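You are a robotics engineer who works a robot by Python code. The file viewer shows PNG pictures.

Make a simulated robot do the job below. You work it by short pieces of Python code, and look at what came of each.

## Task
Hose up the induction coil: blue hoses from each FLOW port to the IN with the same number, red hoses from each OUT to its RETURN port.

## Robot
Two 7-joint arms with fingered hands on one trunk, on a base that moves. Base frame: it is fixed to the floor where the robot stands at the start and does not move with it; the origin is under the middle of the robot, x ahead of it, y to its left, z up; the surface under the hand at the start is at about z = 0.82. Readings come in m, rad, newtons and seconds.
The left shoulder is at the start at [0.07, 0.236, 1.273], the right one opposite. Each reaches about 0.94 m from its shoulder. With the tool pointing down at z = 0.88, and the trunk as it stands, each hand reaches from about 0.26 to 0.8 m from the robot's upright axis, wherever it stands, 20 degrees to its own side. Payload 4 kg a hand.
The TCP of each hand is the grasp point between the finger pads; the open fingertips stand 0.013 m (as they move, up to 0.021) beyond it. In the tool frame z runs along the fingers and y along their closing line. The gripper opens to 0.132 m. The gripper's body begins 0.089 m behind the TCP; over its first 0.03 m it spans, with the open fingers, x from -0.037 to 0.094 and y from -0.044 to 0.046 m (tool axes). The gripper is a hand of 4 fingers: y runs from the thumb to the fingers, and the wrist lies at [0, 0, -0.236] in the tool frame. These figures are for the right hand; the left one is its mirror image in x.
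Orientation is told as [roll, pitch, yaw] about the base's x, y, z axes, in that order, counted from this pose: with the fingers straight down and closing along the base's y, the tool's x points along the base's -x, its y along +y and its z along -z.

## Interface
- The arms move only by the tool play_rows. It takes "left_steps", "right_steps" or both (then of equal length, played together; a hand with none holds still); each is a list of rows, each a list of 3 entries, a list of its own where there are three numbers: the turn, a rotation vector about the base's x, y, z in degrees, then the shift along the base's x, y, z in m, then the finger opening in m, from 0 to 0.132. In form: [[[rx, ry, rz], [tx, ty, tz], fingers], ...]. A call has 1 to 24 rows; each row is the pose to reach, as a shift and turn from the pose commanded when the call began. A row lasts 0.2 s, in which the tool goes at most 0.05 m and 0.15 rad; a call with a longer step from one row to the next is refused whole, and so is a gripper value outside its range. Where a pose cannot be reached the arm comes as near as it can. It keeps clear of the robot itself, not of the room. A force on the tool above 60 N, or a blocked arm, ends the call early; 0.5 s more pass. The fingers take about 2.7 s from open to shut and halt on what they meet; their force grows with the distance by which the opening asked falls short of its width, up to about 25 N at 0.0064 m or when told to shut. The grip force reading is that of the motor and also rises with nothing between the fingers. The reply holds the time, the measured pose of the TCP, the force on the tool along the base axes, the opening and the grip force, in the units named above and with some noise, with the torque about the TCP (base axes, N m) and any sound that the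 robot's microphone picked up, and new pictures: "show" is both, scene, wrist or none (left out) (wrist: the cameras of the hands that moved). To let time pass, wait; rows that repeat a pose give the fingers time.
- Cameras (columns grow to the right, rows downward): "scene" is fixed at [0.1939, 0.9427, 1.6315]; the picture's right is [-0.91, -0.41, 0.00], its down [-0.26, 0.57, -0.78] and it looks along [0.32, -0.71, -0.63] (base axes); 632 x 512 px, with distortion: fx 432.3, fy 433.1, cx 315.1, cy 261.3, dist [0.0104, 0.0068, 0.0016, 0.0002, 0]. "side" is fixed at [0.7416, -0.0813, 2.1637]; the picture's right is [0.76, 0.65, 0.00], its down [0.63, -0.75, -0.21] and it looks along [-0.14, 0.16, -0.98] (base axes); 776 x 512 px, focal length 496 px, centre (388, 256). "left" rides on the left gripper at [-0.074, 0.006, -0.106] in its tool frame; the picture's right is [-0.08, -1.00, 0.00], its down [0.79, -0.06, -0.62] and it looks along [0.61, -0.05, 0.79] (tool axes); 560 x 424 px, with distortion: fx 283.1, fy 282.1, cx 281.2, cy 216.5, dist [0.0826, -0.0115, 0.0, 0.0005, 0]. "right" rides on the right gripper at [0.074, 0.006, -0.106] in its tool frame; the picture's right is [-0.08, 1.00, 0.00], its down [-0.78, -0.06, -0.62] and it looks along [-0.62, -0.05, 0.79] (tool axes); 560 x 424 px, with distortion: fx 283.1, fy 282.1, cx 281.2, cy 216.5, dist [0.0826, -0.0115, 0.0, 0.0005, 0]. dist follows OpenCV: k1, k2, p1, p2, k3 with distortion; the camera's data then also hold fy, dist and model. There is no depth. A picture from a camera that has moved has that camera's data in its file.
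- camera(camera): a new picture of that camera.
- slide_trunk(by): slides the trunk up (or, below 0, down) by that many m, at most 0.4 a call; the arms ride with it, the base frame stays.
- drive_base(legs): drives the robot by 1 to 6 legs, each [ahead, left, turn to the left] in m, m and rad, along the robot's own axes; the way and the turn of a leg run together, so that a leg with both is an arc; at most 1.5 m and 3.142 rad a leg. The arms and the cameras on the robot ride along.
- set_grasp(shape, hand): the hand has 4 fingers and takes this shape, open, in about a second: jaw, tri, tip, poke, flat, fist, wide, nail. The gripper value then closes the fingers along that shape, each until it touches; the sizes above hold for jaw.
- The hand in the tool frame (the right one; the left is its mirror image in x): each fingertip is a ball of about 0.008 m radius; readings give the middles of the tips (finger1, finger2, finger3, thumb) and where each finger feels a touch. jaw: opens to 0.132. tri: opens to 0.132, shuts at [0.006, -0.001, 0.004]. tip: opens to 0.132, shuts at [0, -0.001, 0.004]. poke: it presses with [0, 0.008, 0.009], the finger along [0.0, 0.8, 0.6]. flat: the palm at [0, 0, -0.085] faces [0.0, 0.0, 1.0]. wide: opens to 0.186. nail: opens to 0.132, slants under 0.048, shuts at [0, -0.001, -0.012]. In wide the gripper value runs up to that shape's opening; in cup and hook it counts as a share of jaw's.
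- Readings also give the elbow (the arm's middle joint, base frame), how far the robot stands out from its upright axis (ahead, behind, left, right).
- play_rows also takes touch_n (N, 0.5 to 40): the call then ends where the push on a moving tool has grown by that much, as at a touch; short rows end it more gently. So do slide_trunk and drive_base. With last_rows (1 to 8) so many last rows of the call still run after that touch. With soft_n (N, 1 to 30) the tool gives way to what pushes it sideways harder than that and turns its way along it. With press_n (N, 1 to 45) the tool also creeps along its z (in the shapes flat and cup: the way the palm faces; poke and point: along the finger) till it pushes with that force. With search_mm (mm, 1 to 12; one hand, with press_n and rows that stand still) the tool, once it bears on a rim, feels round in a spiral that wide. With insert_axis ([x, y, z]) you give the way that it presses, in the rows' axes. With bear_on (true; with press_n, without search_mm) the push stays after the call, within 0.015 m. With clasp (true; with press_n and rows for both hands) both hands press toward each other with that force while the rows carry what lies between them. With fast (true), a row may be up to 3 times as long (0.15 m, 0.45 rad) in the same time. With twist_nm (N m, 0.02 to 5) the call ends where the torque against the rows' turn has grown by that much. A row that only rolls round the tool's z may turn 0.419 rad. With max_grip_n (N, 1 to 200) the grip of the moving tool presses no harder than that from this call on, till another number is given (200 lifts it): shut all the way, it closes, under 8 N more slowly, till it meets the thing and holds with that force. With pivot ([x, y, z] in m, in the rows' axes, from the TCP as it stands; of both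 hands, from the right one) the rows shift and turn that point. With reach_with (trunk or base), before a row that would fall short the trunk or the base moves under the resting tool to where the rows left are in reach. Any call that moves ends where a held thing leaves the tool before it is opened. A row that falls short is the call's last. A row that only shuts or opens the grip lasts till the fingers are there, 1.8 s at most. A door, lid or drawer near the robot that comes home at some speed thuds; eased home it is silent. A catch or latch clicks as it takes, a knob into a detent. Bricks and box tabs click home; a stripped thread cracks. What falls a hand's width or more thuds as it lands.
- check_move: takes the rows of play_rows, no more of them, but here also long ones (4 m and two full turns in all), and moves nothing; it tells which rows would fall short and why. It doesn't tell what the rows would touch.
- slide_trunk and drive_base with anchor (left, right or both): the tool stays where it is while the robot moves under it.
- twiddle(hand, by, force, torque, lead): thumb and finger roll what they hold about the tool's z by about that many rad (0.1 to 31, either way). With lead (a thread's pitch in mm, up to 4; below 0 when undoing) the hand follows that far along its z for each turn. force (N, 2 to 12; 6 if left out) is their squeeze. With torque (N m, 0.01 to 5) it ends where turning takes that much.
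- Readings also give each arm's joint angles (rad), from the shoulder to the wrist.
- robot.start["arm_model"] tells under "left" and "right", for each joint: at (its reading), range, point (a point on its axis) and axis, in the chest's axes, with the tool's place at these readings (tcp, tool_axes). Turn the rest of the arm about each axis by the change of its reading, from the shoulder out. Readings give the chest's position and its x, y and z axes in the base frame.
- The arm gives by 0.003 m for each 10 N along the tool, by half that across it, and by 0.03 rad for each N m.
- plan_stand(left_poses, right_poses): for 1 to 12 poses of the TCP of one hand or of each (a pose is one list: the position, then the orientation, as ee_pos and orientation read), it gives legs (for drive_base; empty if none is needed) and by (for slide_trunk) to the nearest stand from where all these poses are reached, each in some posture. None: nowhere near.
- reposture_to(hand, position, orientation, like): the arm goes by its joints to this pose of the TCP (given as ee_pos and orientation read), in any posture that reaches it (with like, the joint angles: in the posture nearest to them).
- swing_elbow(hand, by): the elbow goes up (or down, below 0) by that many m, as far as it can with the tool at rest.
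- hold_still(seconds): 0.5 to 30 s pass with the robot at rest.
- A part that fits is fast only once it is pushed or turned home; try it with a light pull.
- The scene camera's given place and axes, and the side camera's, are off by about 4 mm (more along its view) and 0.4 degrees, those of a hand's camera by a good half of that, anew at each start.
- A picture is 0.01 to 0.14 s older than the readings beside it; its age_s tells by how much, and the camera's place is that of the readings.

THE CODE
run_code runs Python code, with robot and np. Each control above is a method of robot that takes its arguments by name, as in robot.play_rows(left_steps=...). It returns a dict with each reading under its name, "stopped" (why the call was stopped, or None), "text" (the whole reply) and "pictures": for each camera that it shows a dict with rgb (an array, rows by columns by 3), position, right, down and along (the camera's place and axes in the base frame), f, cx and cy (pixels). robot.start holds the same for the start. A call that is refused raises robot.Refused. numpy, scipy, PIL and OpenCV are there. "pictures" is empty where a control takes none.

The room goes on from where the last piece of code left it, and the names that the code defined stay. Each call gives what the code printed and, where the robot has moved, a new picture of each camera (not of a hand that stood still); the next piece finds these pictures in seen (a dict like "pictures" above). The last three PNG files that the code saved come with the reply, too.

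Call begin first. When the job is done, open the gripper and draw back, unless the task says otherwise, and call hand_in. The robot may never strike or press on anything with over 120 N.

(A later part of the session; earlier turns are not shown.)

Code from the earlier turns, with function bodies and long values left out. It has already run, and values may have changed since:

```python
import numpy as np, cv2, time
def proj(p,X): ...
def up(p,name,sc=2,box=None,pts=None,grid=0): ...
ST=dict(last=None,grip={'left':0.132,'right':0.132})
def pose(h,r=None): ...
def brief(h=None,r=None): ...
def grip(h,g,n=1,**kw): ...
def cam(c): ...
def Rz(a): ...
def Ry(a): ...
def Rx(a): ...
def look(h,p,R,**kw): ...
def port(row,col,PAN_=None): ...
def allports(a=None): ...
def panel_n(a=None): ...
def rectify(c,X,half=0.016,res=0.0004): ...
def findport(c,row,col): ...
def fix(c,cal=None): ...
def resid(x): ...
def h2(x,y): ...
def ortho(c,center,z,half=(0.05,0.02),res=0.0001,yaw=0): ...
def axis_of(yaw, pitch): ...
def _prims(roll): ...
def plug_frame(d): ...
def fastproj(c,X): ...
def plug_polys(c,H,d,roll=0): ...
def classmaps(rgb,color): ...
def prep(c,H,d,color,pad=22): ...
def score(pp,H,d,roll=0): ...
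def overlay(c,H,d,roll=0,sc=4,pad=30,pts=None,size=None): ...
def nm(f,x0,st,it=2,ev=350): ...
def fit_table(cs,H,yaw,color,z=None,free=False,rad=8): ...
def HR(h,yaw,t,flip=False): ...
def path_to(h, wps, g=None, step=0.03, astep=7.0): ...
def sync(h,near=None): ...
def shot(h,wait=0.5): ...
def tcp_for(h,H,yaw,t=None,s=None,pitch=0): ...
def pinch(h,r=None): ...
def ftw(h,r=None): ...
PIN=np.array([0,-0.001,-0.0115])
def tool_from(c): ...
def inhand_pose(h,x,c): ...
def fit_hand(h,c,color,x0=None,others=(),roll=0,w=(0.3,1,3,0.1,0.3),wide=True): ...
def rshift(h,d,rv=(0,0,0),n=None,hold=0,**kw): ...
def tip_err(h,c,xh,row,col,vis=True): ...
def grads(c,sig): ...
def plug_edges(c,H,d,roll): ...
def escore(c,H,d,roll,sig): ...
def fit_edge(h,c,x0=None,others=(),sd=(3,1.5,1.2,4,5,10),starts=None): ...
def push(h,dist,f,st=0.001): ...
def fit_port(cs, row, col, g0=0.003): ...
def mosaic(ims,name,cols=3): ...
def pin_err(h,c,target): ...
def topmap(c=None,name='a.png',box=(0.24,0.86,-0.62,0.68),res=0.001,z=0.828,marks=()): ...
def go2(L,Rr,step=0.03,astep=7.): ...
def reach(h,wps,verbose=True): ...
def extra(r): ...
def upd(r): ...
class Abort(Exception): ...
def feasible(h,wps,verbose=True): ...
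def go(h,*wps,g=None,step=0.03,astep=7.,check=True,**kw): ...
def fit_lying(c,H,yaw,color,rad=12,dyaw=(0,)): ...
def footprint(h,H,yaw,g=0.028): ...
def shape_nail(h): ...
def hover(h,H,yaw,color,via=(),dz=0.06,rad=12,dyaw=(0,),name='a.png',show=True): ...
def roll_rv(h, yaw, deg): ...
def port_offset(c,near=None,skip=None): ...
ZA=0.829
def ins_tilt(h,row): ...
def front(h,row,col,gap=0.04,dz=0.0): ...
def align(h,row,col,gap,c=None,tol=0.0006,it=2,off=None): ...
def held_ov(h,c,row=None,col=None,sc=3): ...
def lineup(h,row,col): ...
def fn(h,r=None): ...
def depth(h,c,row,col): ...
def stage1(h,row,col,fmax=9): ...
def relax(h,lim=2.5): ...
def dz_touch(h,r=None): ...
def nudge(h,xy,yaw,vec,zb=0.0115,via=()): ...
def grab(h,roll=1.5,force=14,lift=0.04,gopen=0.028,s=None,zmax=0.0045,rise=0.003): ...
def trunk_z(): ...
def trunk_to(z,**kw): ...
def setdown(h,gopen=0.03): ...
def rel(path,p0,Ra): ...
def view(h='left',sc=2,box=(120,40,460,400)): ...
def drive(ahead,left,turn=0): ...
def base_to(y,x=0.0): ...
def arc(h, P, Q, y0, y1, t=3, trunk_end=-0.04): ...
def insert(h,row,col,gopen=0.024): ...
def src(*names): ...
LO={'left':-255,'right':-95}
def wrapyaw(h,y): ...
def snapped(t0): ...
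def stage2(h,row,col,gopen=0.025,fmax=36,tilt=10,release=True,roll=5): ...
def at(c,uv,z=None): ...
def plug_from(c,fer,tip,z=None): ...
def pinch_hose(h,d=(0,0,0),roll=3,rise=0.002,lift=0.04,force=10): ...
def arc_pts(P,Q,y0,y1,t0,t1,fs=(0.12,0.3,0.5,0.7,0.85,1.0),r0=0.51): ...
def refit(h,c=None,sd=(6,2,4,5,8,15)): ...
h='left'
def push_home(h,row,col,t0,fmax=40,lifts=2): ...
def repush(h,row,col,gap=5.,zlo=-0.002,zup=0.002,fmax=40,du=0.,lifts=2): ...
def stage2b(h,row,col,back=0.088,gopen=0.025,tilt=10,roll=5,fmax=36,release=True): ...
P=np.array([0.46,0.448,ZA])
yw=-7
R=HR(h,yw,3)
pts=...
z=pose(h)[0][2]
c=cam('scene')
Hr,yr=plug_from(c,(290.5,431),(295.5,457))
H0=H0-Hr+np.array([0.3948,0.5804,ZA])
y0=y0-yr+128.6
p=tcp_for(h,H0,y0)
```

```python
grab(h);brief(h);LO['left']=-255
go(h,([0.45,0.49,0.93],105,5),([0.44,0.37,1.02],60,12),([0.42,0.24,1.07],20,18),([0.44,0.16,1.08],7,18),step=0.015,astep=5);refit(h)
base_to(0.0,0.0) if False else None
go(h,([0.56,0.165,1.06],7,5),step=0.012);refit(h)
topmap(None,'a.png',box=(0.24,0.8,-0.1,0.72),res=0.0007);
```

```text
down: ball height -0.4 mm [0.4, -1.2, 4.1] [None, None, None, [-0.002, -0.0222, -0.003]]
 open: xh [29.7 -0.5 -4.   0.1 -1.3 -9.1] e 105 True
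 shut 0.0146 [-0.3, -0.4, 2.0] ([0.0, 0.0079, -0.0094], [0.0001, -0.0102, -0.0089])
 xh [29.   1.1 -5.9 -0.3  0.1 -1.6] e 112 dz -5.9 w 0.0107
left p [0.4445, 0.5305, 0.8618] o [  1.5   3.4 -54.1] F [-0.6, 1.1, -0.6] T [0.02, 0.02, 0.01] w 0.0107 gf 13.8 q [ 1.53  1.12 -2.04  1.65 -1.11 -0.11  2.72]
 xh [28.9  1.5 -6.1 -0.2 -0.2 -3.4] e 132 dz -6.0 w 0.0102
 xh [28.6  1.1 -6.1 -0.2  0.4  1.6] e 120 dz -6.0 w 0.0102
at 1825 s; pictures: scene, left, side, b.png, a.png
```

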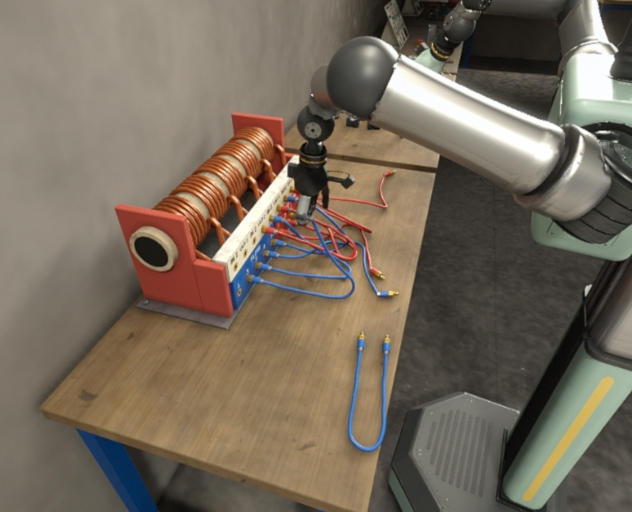

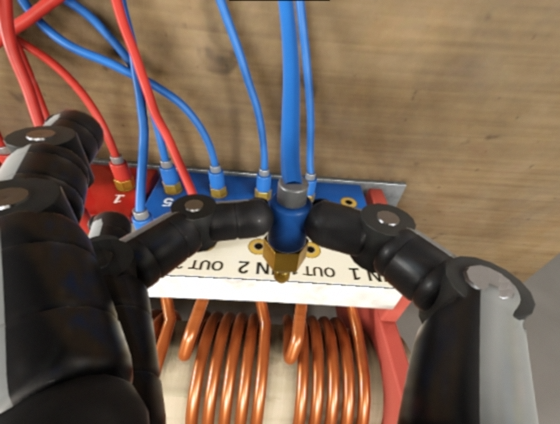

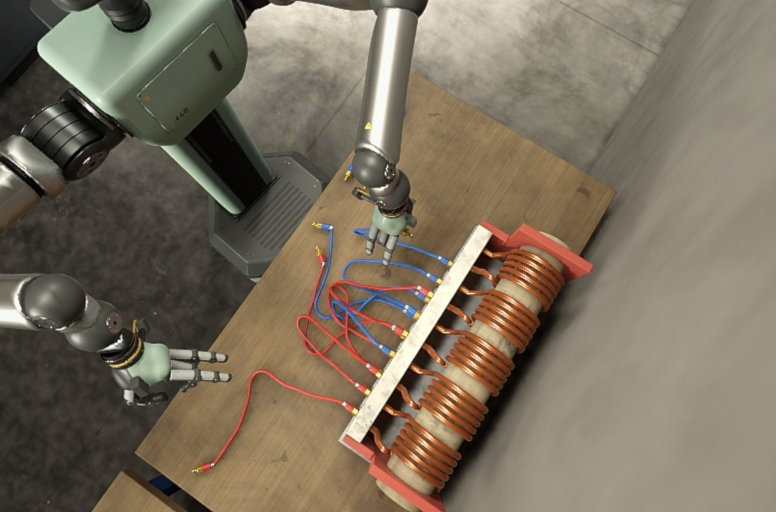

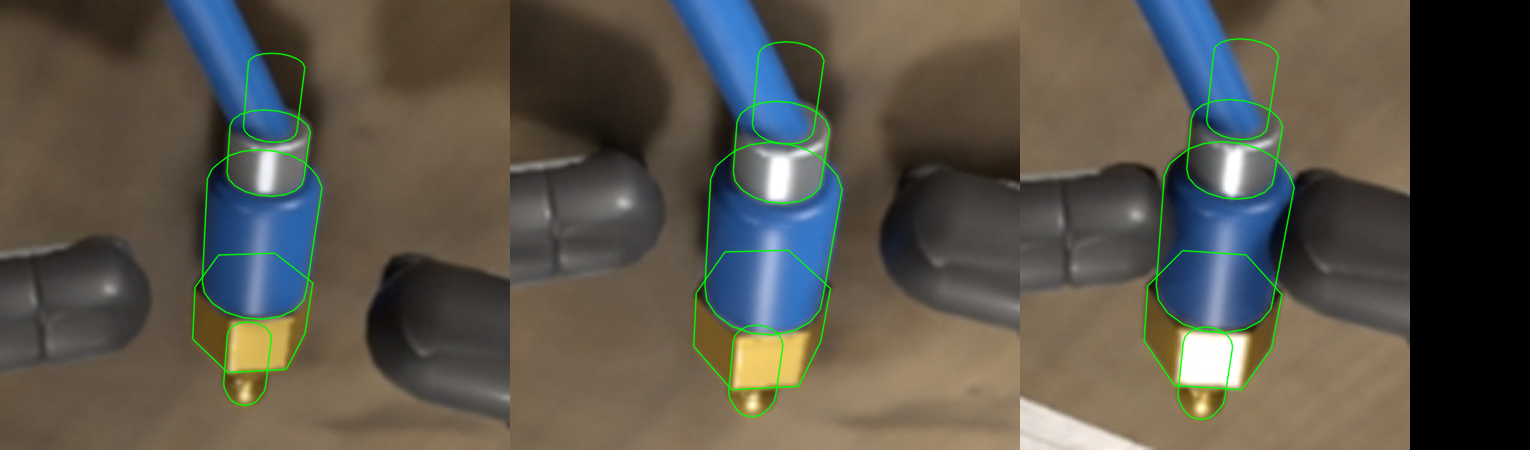

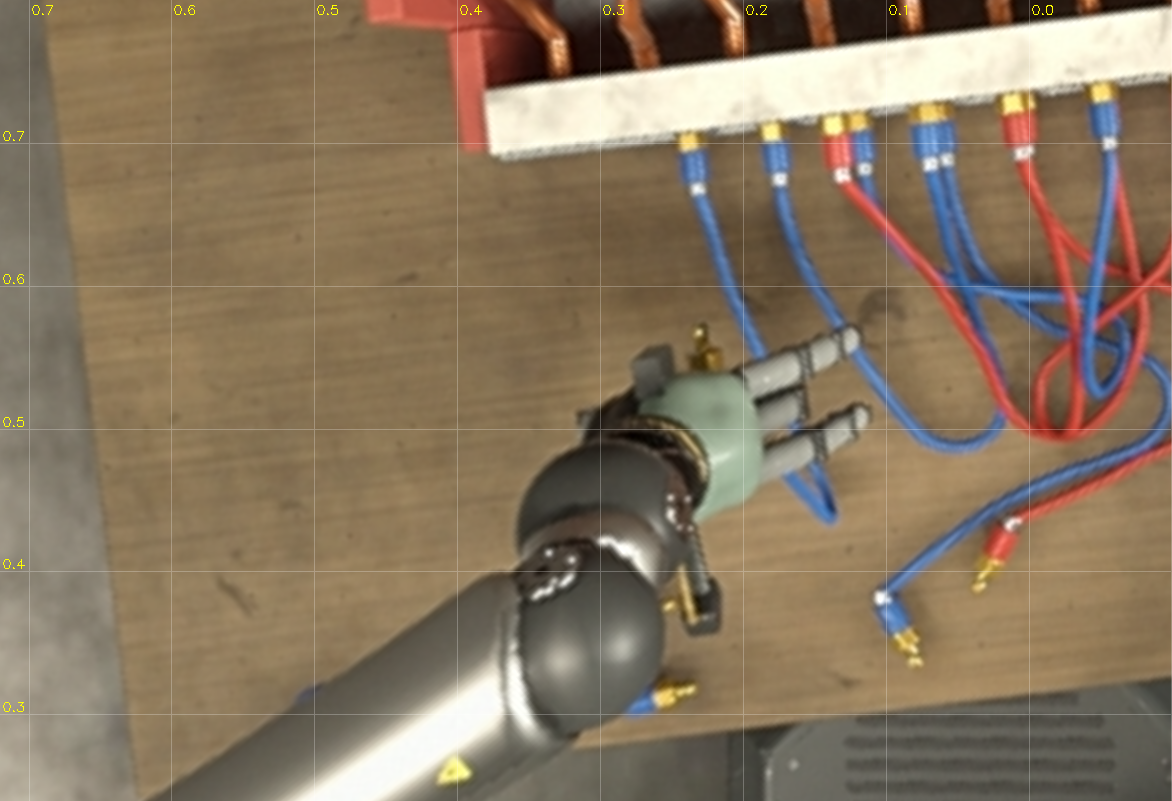

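```python
def base_anch(y,x,anchor):
    b=ST['last']['robot x, y, heading'];r=upd(robot.drive_base(legs=[[x-b[0],y-b[1],0]],anchor=anchor));extra(r);print(r['robot x, y, heading'],r['stopped']);sync('left');sync('right')
base_anch(0.0,0.0,'left');trunk_to(-0.02,anchor='left');sync(h);sync('right')
go(h,front(h,1,2,0.03,0.025),step=0.012);c=shot(h);refit(h,c);up(c,'a.png',2)
insert(h,1,2);brief(h)
```

```text
[-0.0039, -0.006, -0.007] None
 xh [29.   1.3 -6.3 -0.1 -0.3 -4.3] e 98 dz -6.2 w 0.0101
 xh [29.   1.2 -6.4  0.1 -0.3 -3.8] e 99 dz -6.4 w 0.0101
 aligned 0.016 [ 0.4 -0.2 -0.1] ang 0.7 off [ 0.1 -0.9  0.8] 2
 xh [29.1  1.2 -6.5 -0.3 -0.3 -2.3] e 101 dz -6.5 w 0.0101
 aligned 0.004 [-0.4  0.6 -0.3] ang 0.6 off [ 0.2 -1.4  1. ] 2
 stage1 [(0.8, 0.1), (4.4, 1.8), (7.4, 3.5), (9.1, 6.4), (11.8, 4.3)] [11.8 -1.  -0.6] [-3.4, -0.4, -0.8]
 released: gap,yaw,pitch [7.1 0.2 2.7]
  > heard: snap
 push ['s56.6 u-0.4 z2.3 F-0/0.2/-0.1', 's55.2 u-0.6 z0.8 F6/-0.7/-0.1', 's52.8 u-1.1 z0.6 F15/-1.2/-0.2', 's52.3 u-1.3 z-0.0 F19/-1.9/1.1', 's52.7 u-0.8 z0.8 F21/-1.6/0.3', 's48.8 u-1.2 z2.9 F15/-0.8/0.0']
 after: snap True gap,yaw,pitch [ 0.1 -0.4  0.2]
left p [0.6477, 0.1594, 1.0227] o [   5.1   10.  -172.7] F [0.1, 0.9, -0.1] T [-0.04, -0.01, 0.02] w 0.0223 gf 0.0 q [ 2.03  0.45 -2.1   1.48 -1.13  0.31  1.17]
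at 1861 s; pictures: scene, right, left, side, a.png, b.png
```

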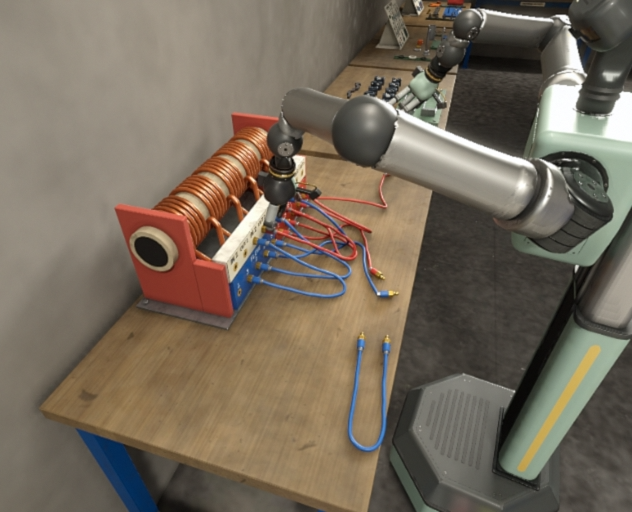

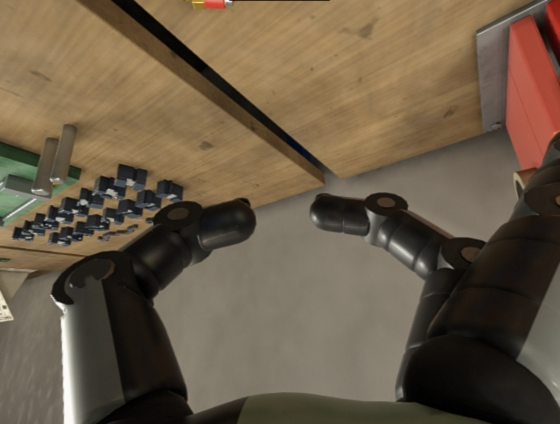

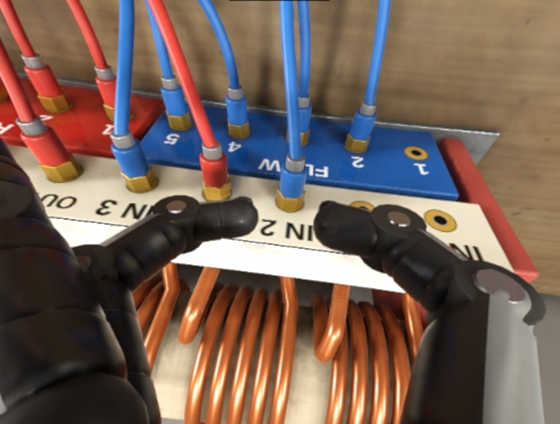

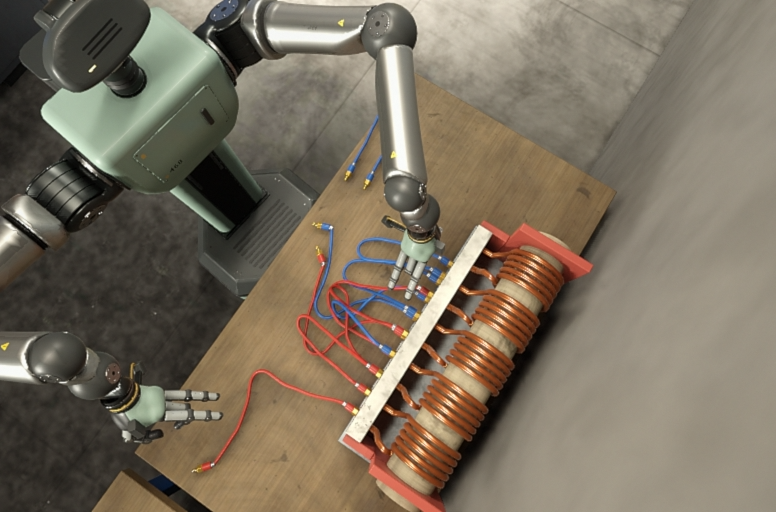

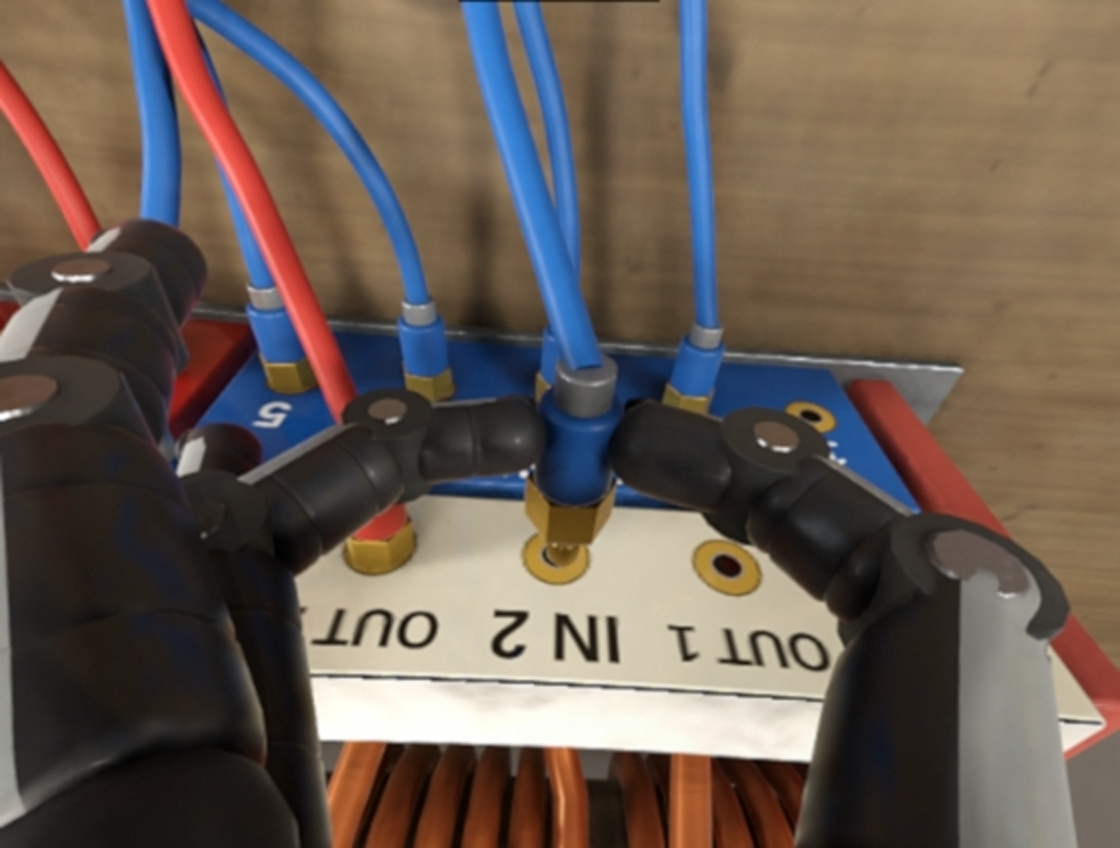

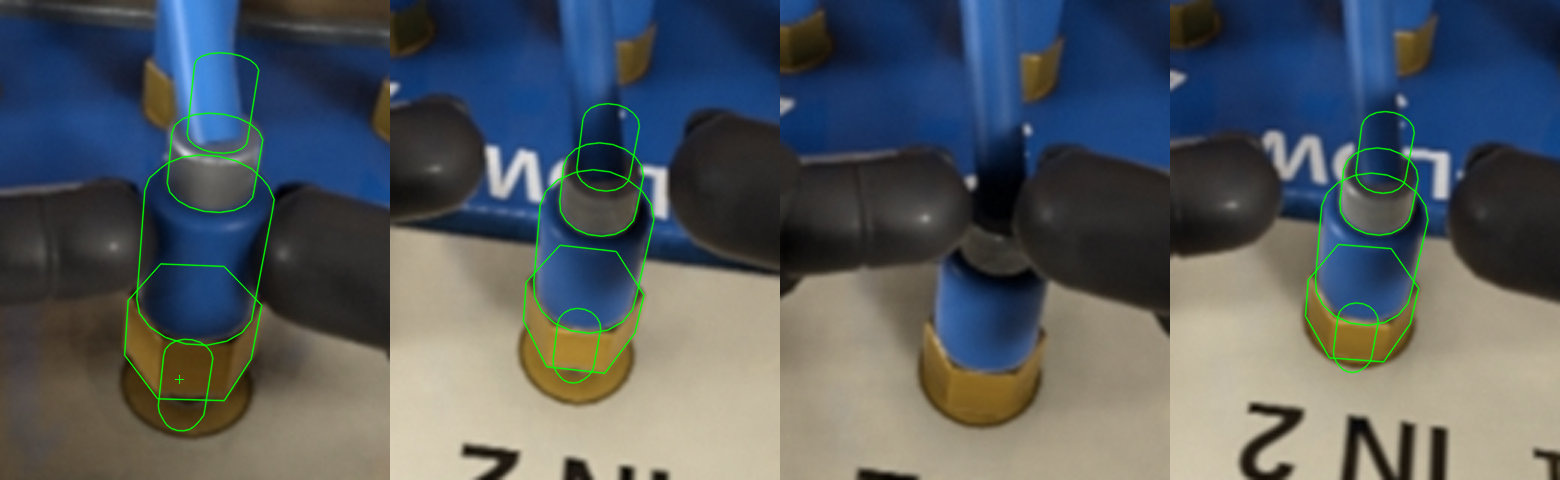

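```python
go(h,([0.62,0.20,1.06],7,10),([0.54,0.28,1.04],-20,10))
trunk_to(0.02);base_to(0.0,-0.12)
f=hover(h,(0.316,0.248),-80,'blue');brief(h)
```

```text
base [-0.1141, 0.0075, -0.007]
hover [0.3175 0.2434 0.8295] yaw -75.8 pitch 2.5 roll -1.3 v 1433 e 80
left p [0.3122, 0.2767, 0.8757] o [-0.2  3.2 99.8] F [-0.6, 0.3, -0.6] T [-0.01, 0.01, -0.03] w 0.0261 gf 0.0 q [ 1.74  0.96 -2.16  2.07 -1.07 -0.11 -0.35]
at 1871 s; pictures: scene, right, left, side, a.png
```

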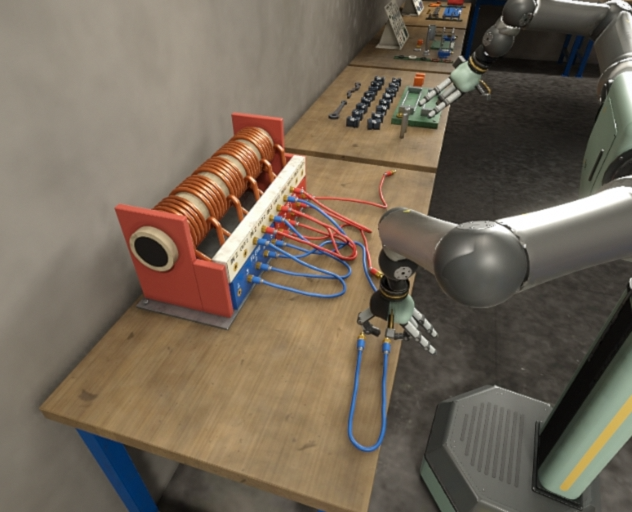

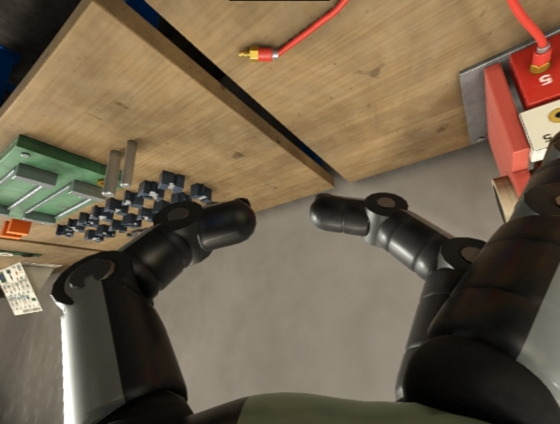

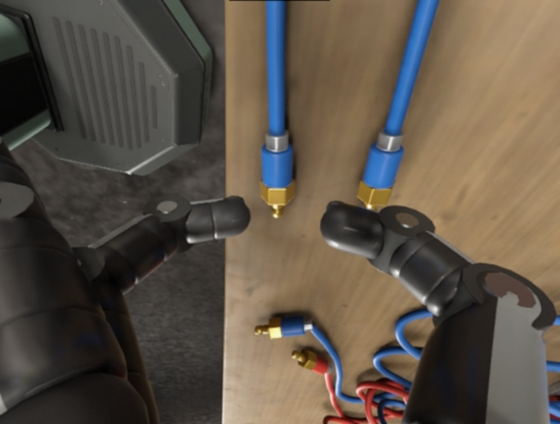

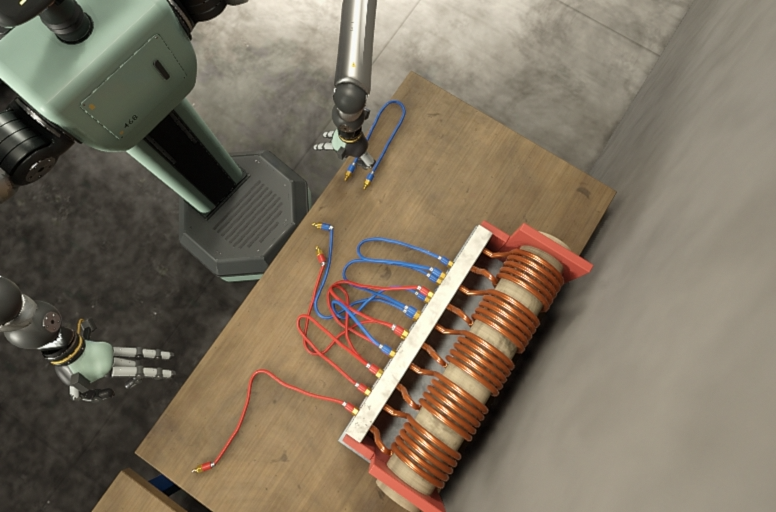

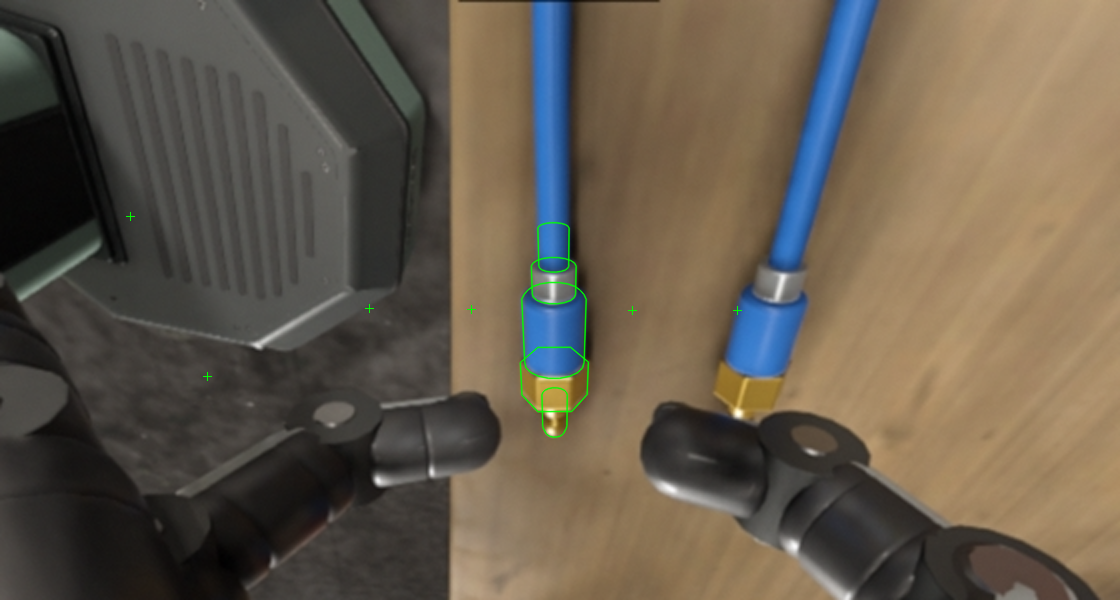

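```python
grab(h,gopen=0.027);brief(h)
```

```text
down: ball height 0.0 mm [1.1, 0.4, 3.9] [None, None, None, [-0.0014, -0.0218, -0.0034]]
 open: xh [29.6 -0.3 -4.3 -0.2 -0.6  1.7] e 107 True
 shut 0.0147 [0.4, 0.5, 1.4] ([0.001, 0.0076, -0.0076], [-0.0009, -0.0115, -0.0091])
 xh [28.5  0.6 -5.6 -0.2  0.9 -0.6] e 83 dz -5.6 w 0.0108
left p [0.307, 0.2717, 0.8629] o [  1.5   2.9 104. ] F [-0.5, 0.7, -1.4] T [0.02, 0.02, 0.0] w 0.0108 gf 13.4 q [ 1.64  0.96 -2.08  2.04 -1.11 -0.13 -0.29]
at 1883 s; pictures: scene, left, side, b.png
```

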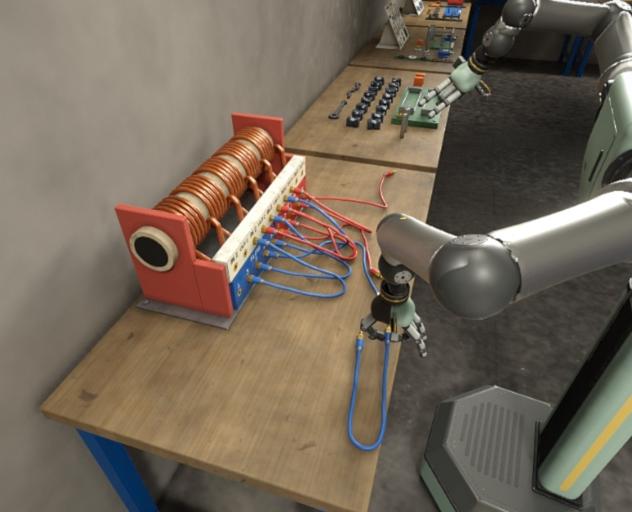

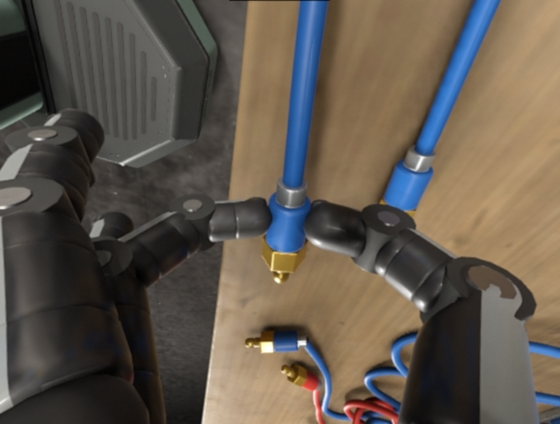

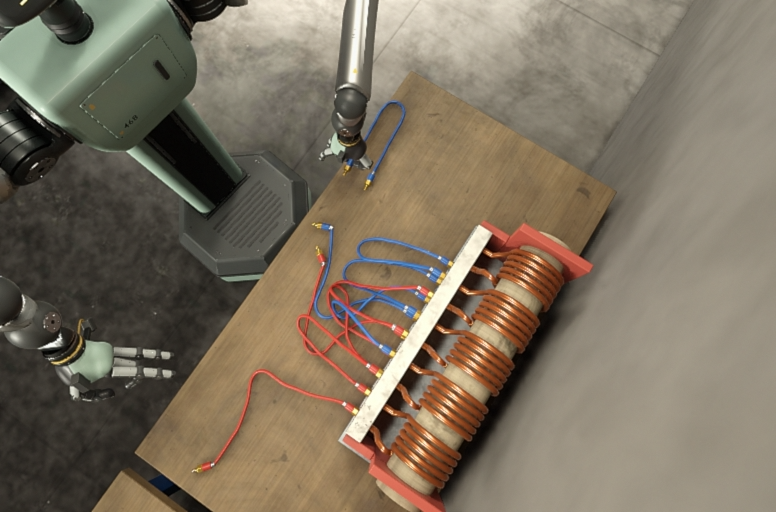

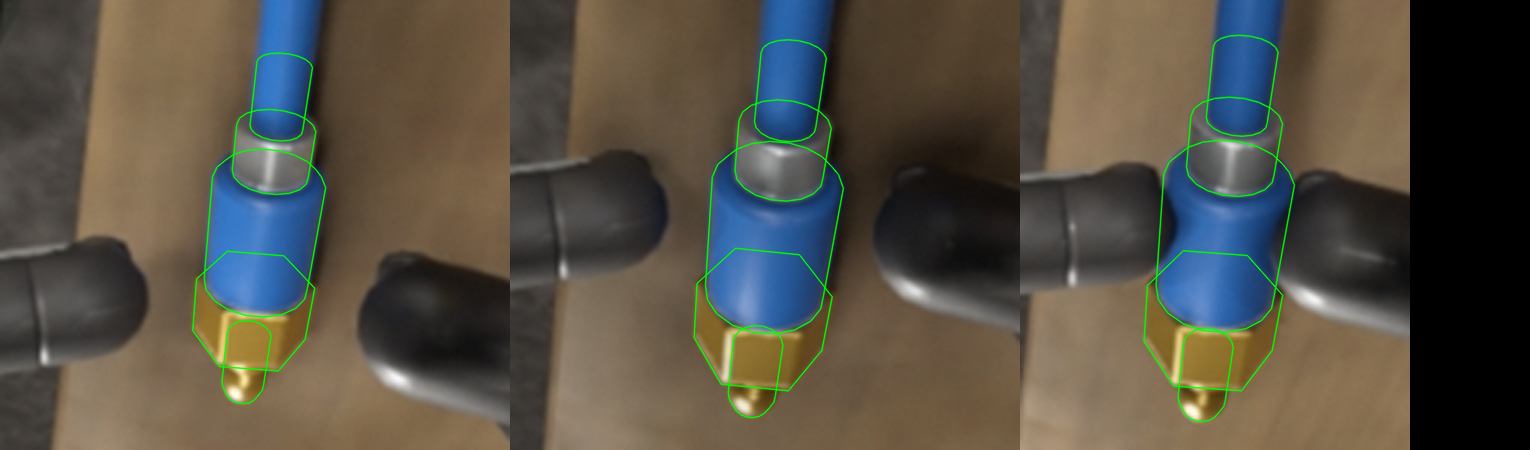

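```python
go(h,([0.35,0.30,0.97],-70,5),([0.46,0.32,1.03],-45,8),step=0.012,astep=4);refit(h)
base_anch(0.0,0.0,'left')
go(h,([0.56,0.31,1.0],-15,5),([0.61,0.31,0.94],7,3),step=0.012,astep=4);refit(h);brief(h)
topmap(None,'a.png',box=(0.24,0.8,-0.1,0.72),res=0.0007);
```

```text
xh [28.5  0.8 -5.7 -0.5  1.2  2.7] e 106 dz -5.9 w 0.0107
[-0.0025, -0.0016, -0.003] None
 xh [28.4  1.3 -6.  -0.4  0.5 -2.8] e 79 dz -6.0 w 0.0102
left p [0.6113, 0.31, 0.9395] o [   0.     3.  -173.1] F [0.3, -0.5, -1.5] T [0.0, -0.03, -0.03] w 0.0102 gf 13.7 q [ 1.75  0.71 -2.02  1.41 -1.22  0.15  0.83]
at 1896 s; pictures: scene, right, left, side, a.png
```

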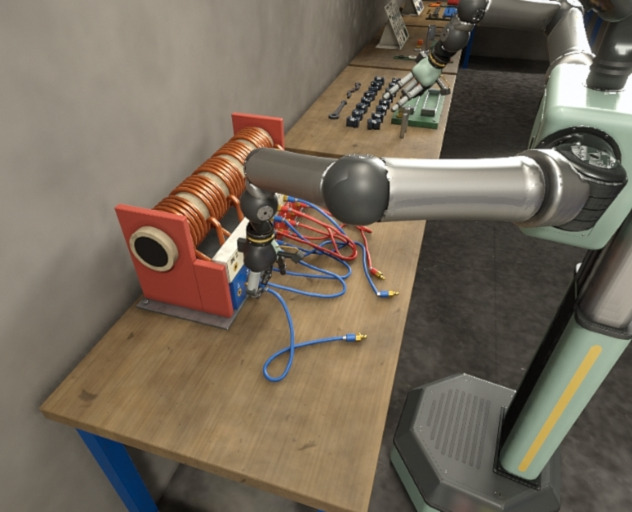

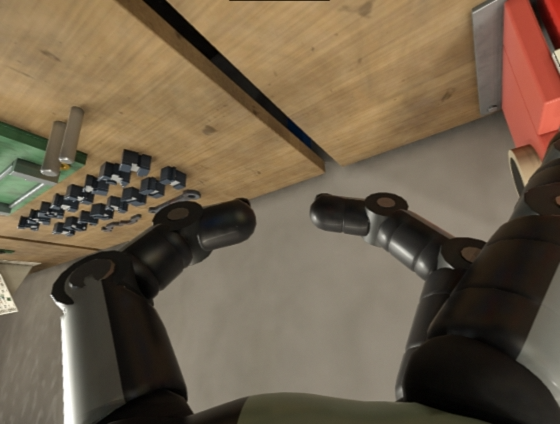

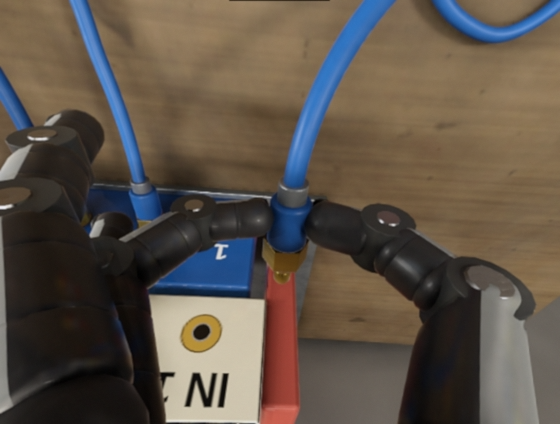

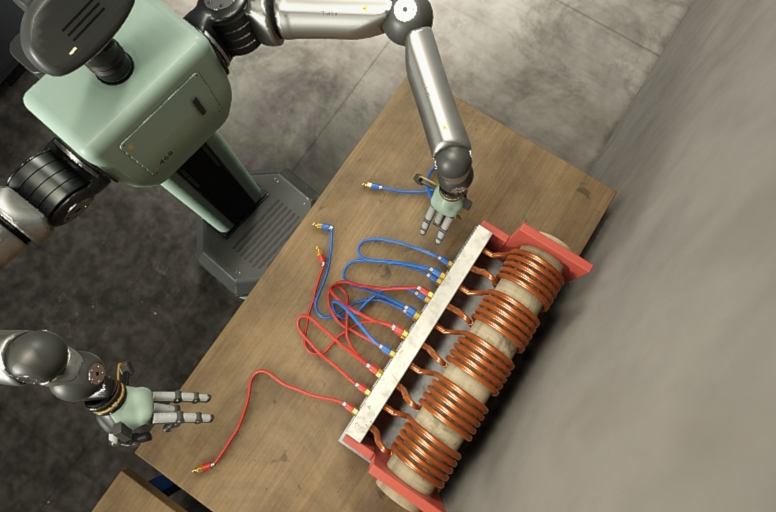

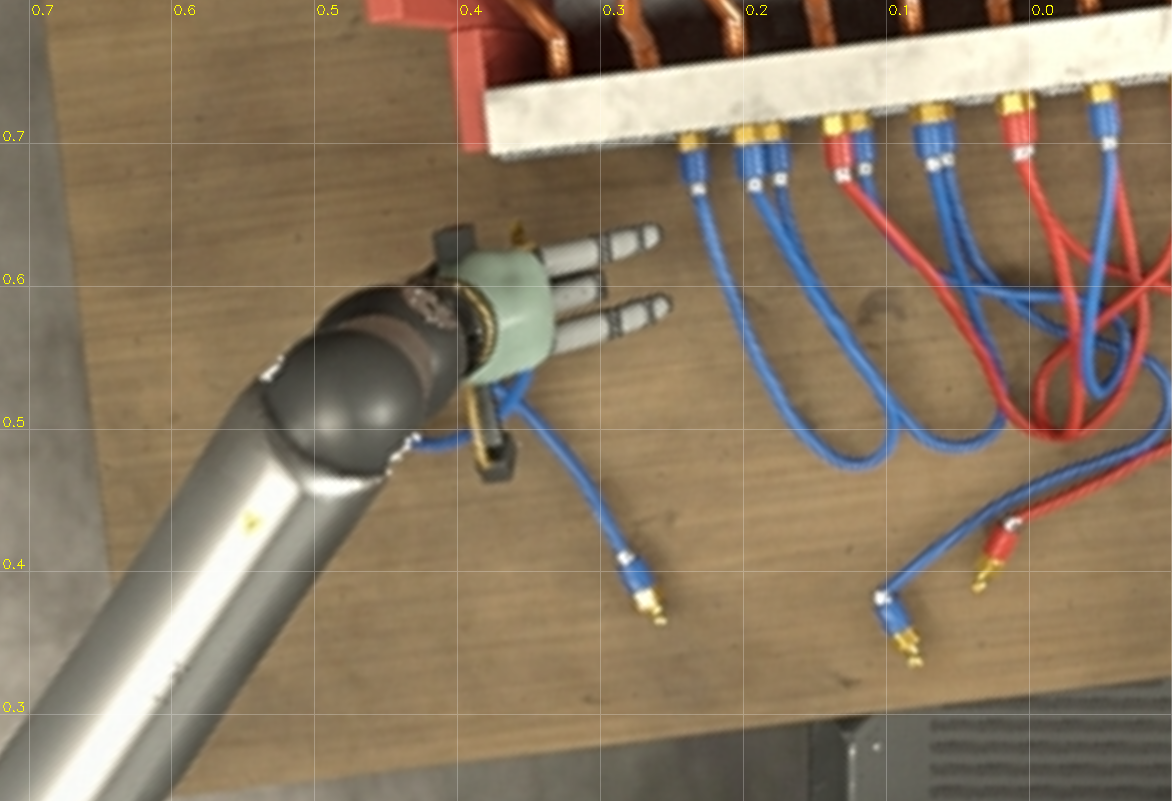

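```python
trunk_to(-0.03,anchor='left');sync(h);sync('right')
q=front(h,0,0,0.03,0.02)
go(h,(q[0]+[0,0.025,0],q[1],q[2]),q,step=0.01);c=shot(h);refit(h,c);up(c,'a.png',2)
insert(h,0,0);brief(h)
```

```text
xh [28.6  1.3 -6.1 -0.6  1.9 -3.3] e 98 dz -6.1 w 0.0102
 xh [28.5  1.1 -6.  -0.5  2.1 -2.9] e 95 dz -6.0 w 0.0098
 aligned 0.016 [-0.8  0.8  0.8] ang 0.2 off [0. 0. 0.] 0
 xh [28.3  1.  -6.  -0.4  0.7  0.3] e 97 dz -6.0 w 0.0098
 aligned 0.004 [-0.3  0.9 -0.5] ang 0.2 off [0. 0. 0.] 0
 stage1 [(2.1, -0.3), (5.9, 1.8), (8.0, 5.3), (10.5, 6.2)] [10.5 -0.1  0.6] [-5.8, -1.3, 0.2]
 released: gap,yaw,pitch [6.6 1.  4.2]
  > heard: snap
 push ['s56.5 u-1.5 z1.3 F1/0.1/0.3', 's54.8 u-3.2 z-0.2 F7/-0.4/-0.2', 's53.8 u-2.4 z0.7 F17/-1.5/0.7', 's54.4 u-3.1 z1.2 F20/-0.7/0.3', 's52.6 u-1.1 z3.1 F21/-0.2/-0.5', 's52.0 u-2.9 z2.0 F25/0.0/0.3', 's48.0 u-1.5 z2.1 F22/-1.1/1.3']
 after: snap True gap,yaw,pitch [-0.5 -0.7  2.5]
left p [0.6357, 0.2717, 0.9369] o [   5.2   10.1 -172.5] F [-1.1, 1.1, -0.2] T [-0.09, -0.02, 0.0] w 0.0215 gf 0.1 q [ 1.78  0.74 -1.93  1.49 -1.18  0.09  0.89]
at 1931 s; pictures: scene, right, left, side, a.png, b.png
```

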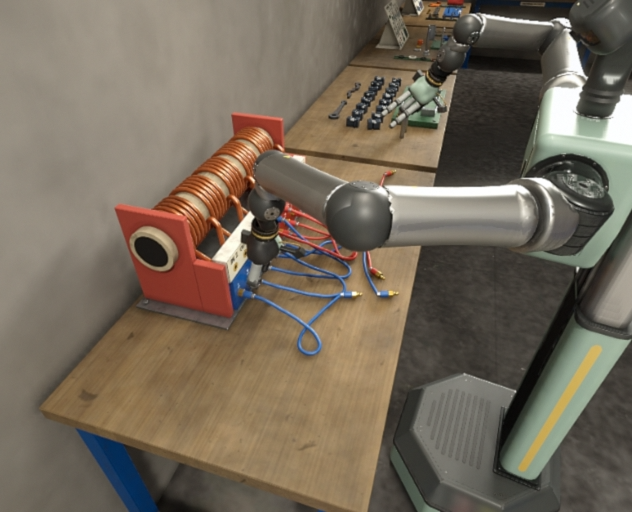

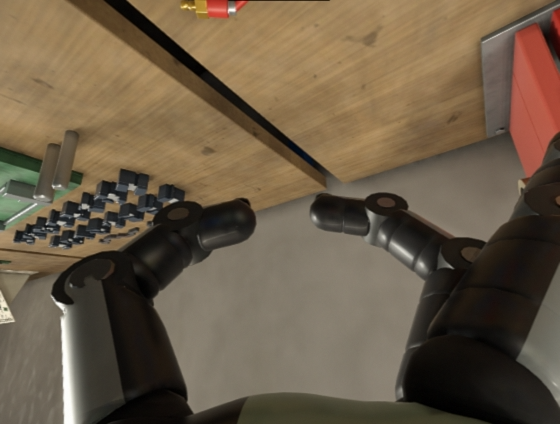

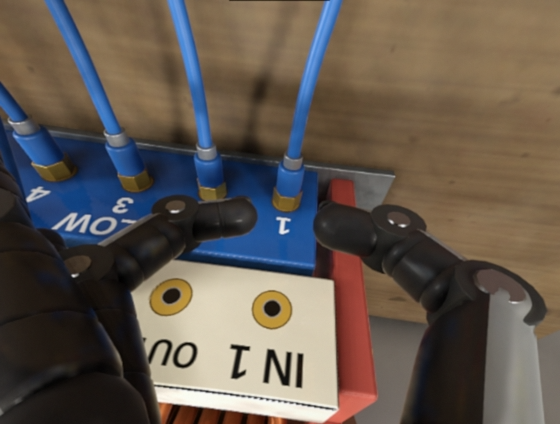

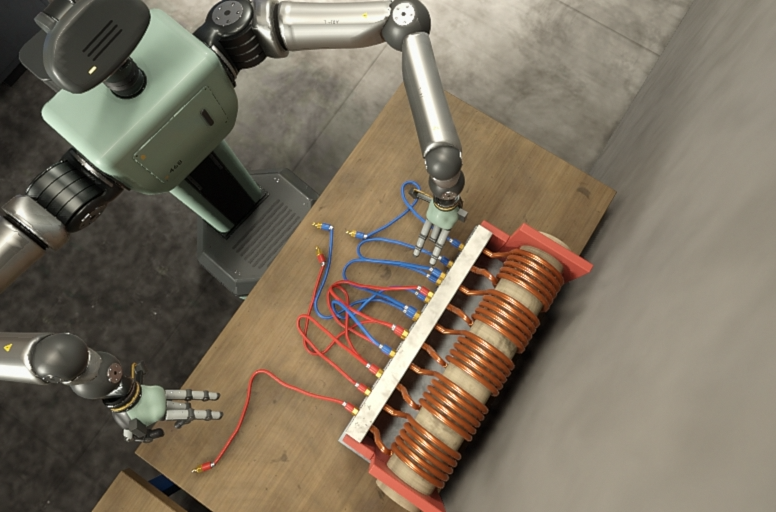

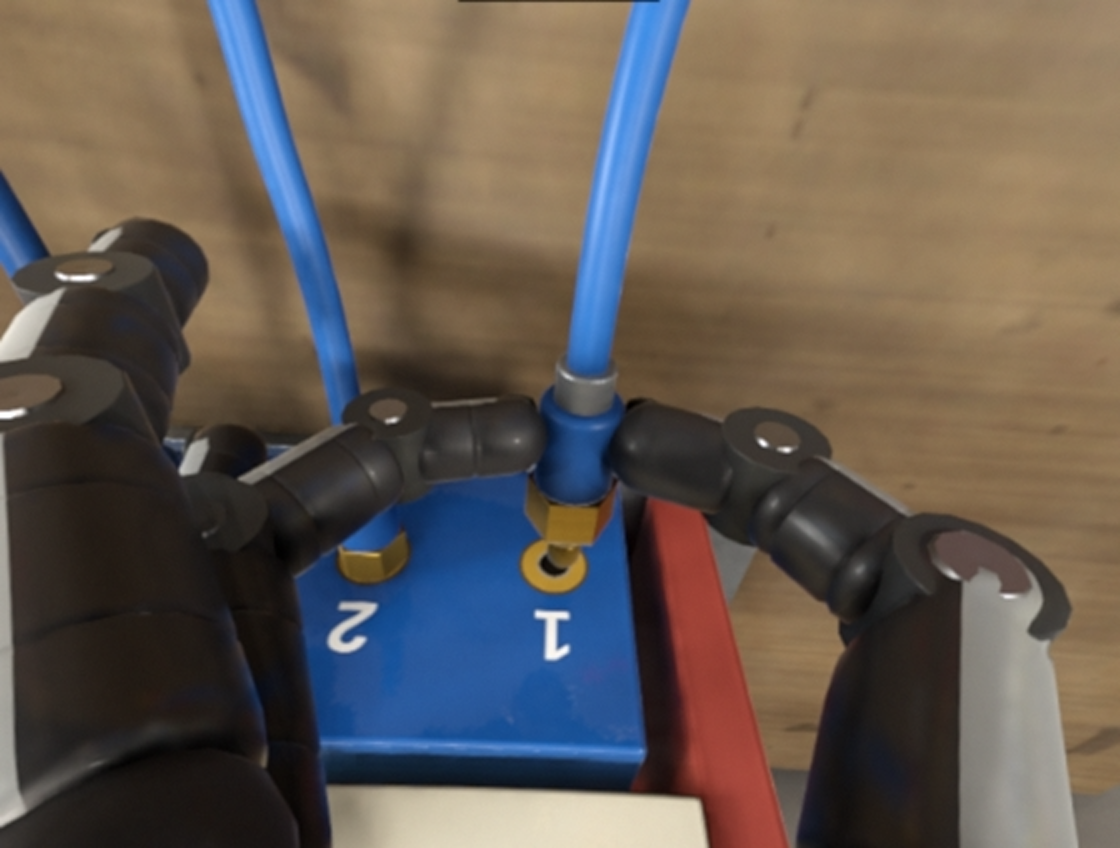

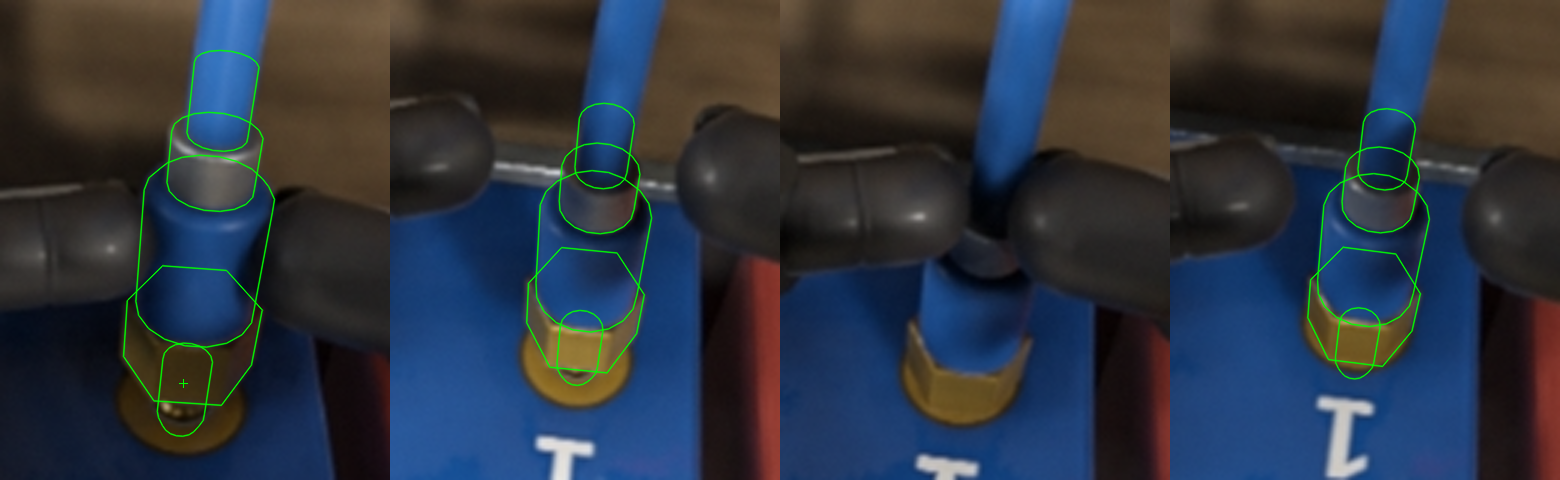

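```python
go(h,([0.62,0.31,0.95],7,10),([0.60,0.33,1.03],7,10),([0.47,0.17,1.0],-60,3))
c=shot(h);topmap(c,'b.png',box=(0.30,0.66,-0.22,0.32),res=0.0004)
go(h,([0.55,0.42,1.04],7,10))
topmap(None,'a.png',box=(0.24,0.86,-0.68,0.68),res=0.0009);
```

```text
at 1938 s; pictures: scene, left, side, b.png, a.png
```

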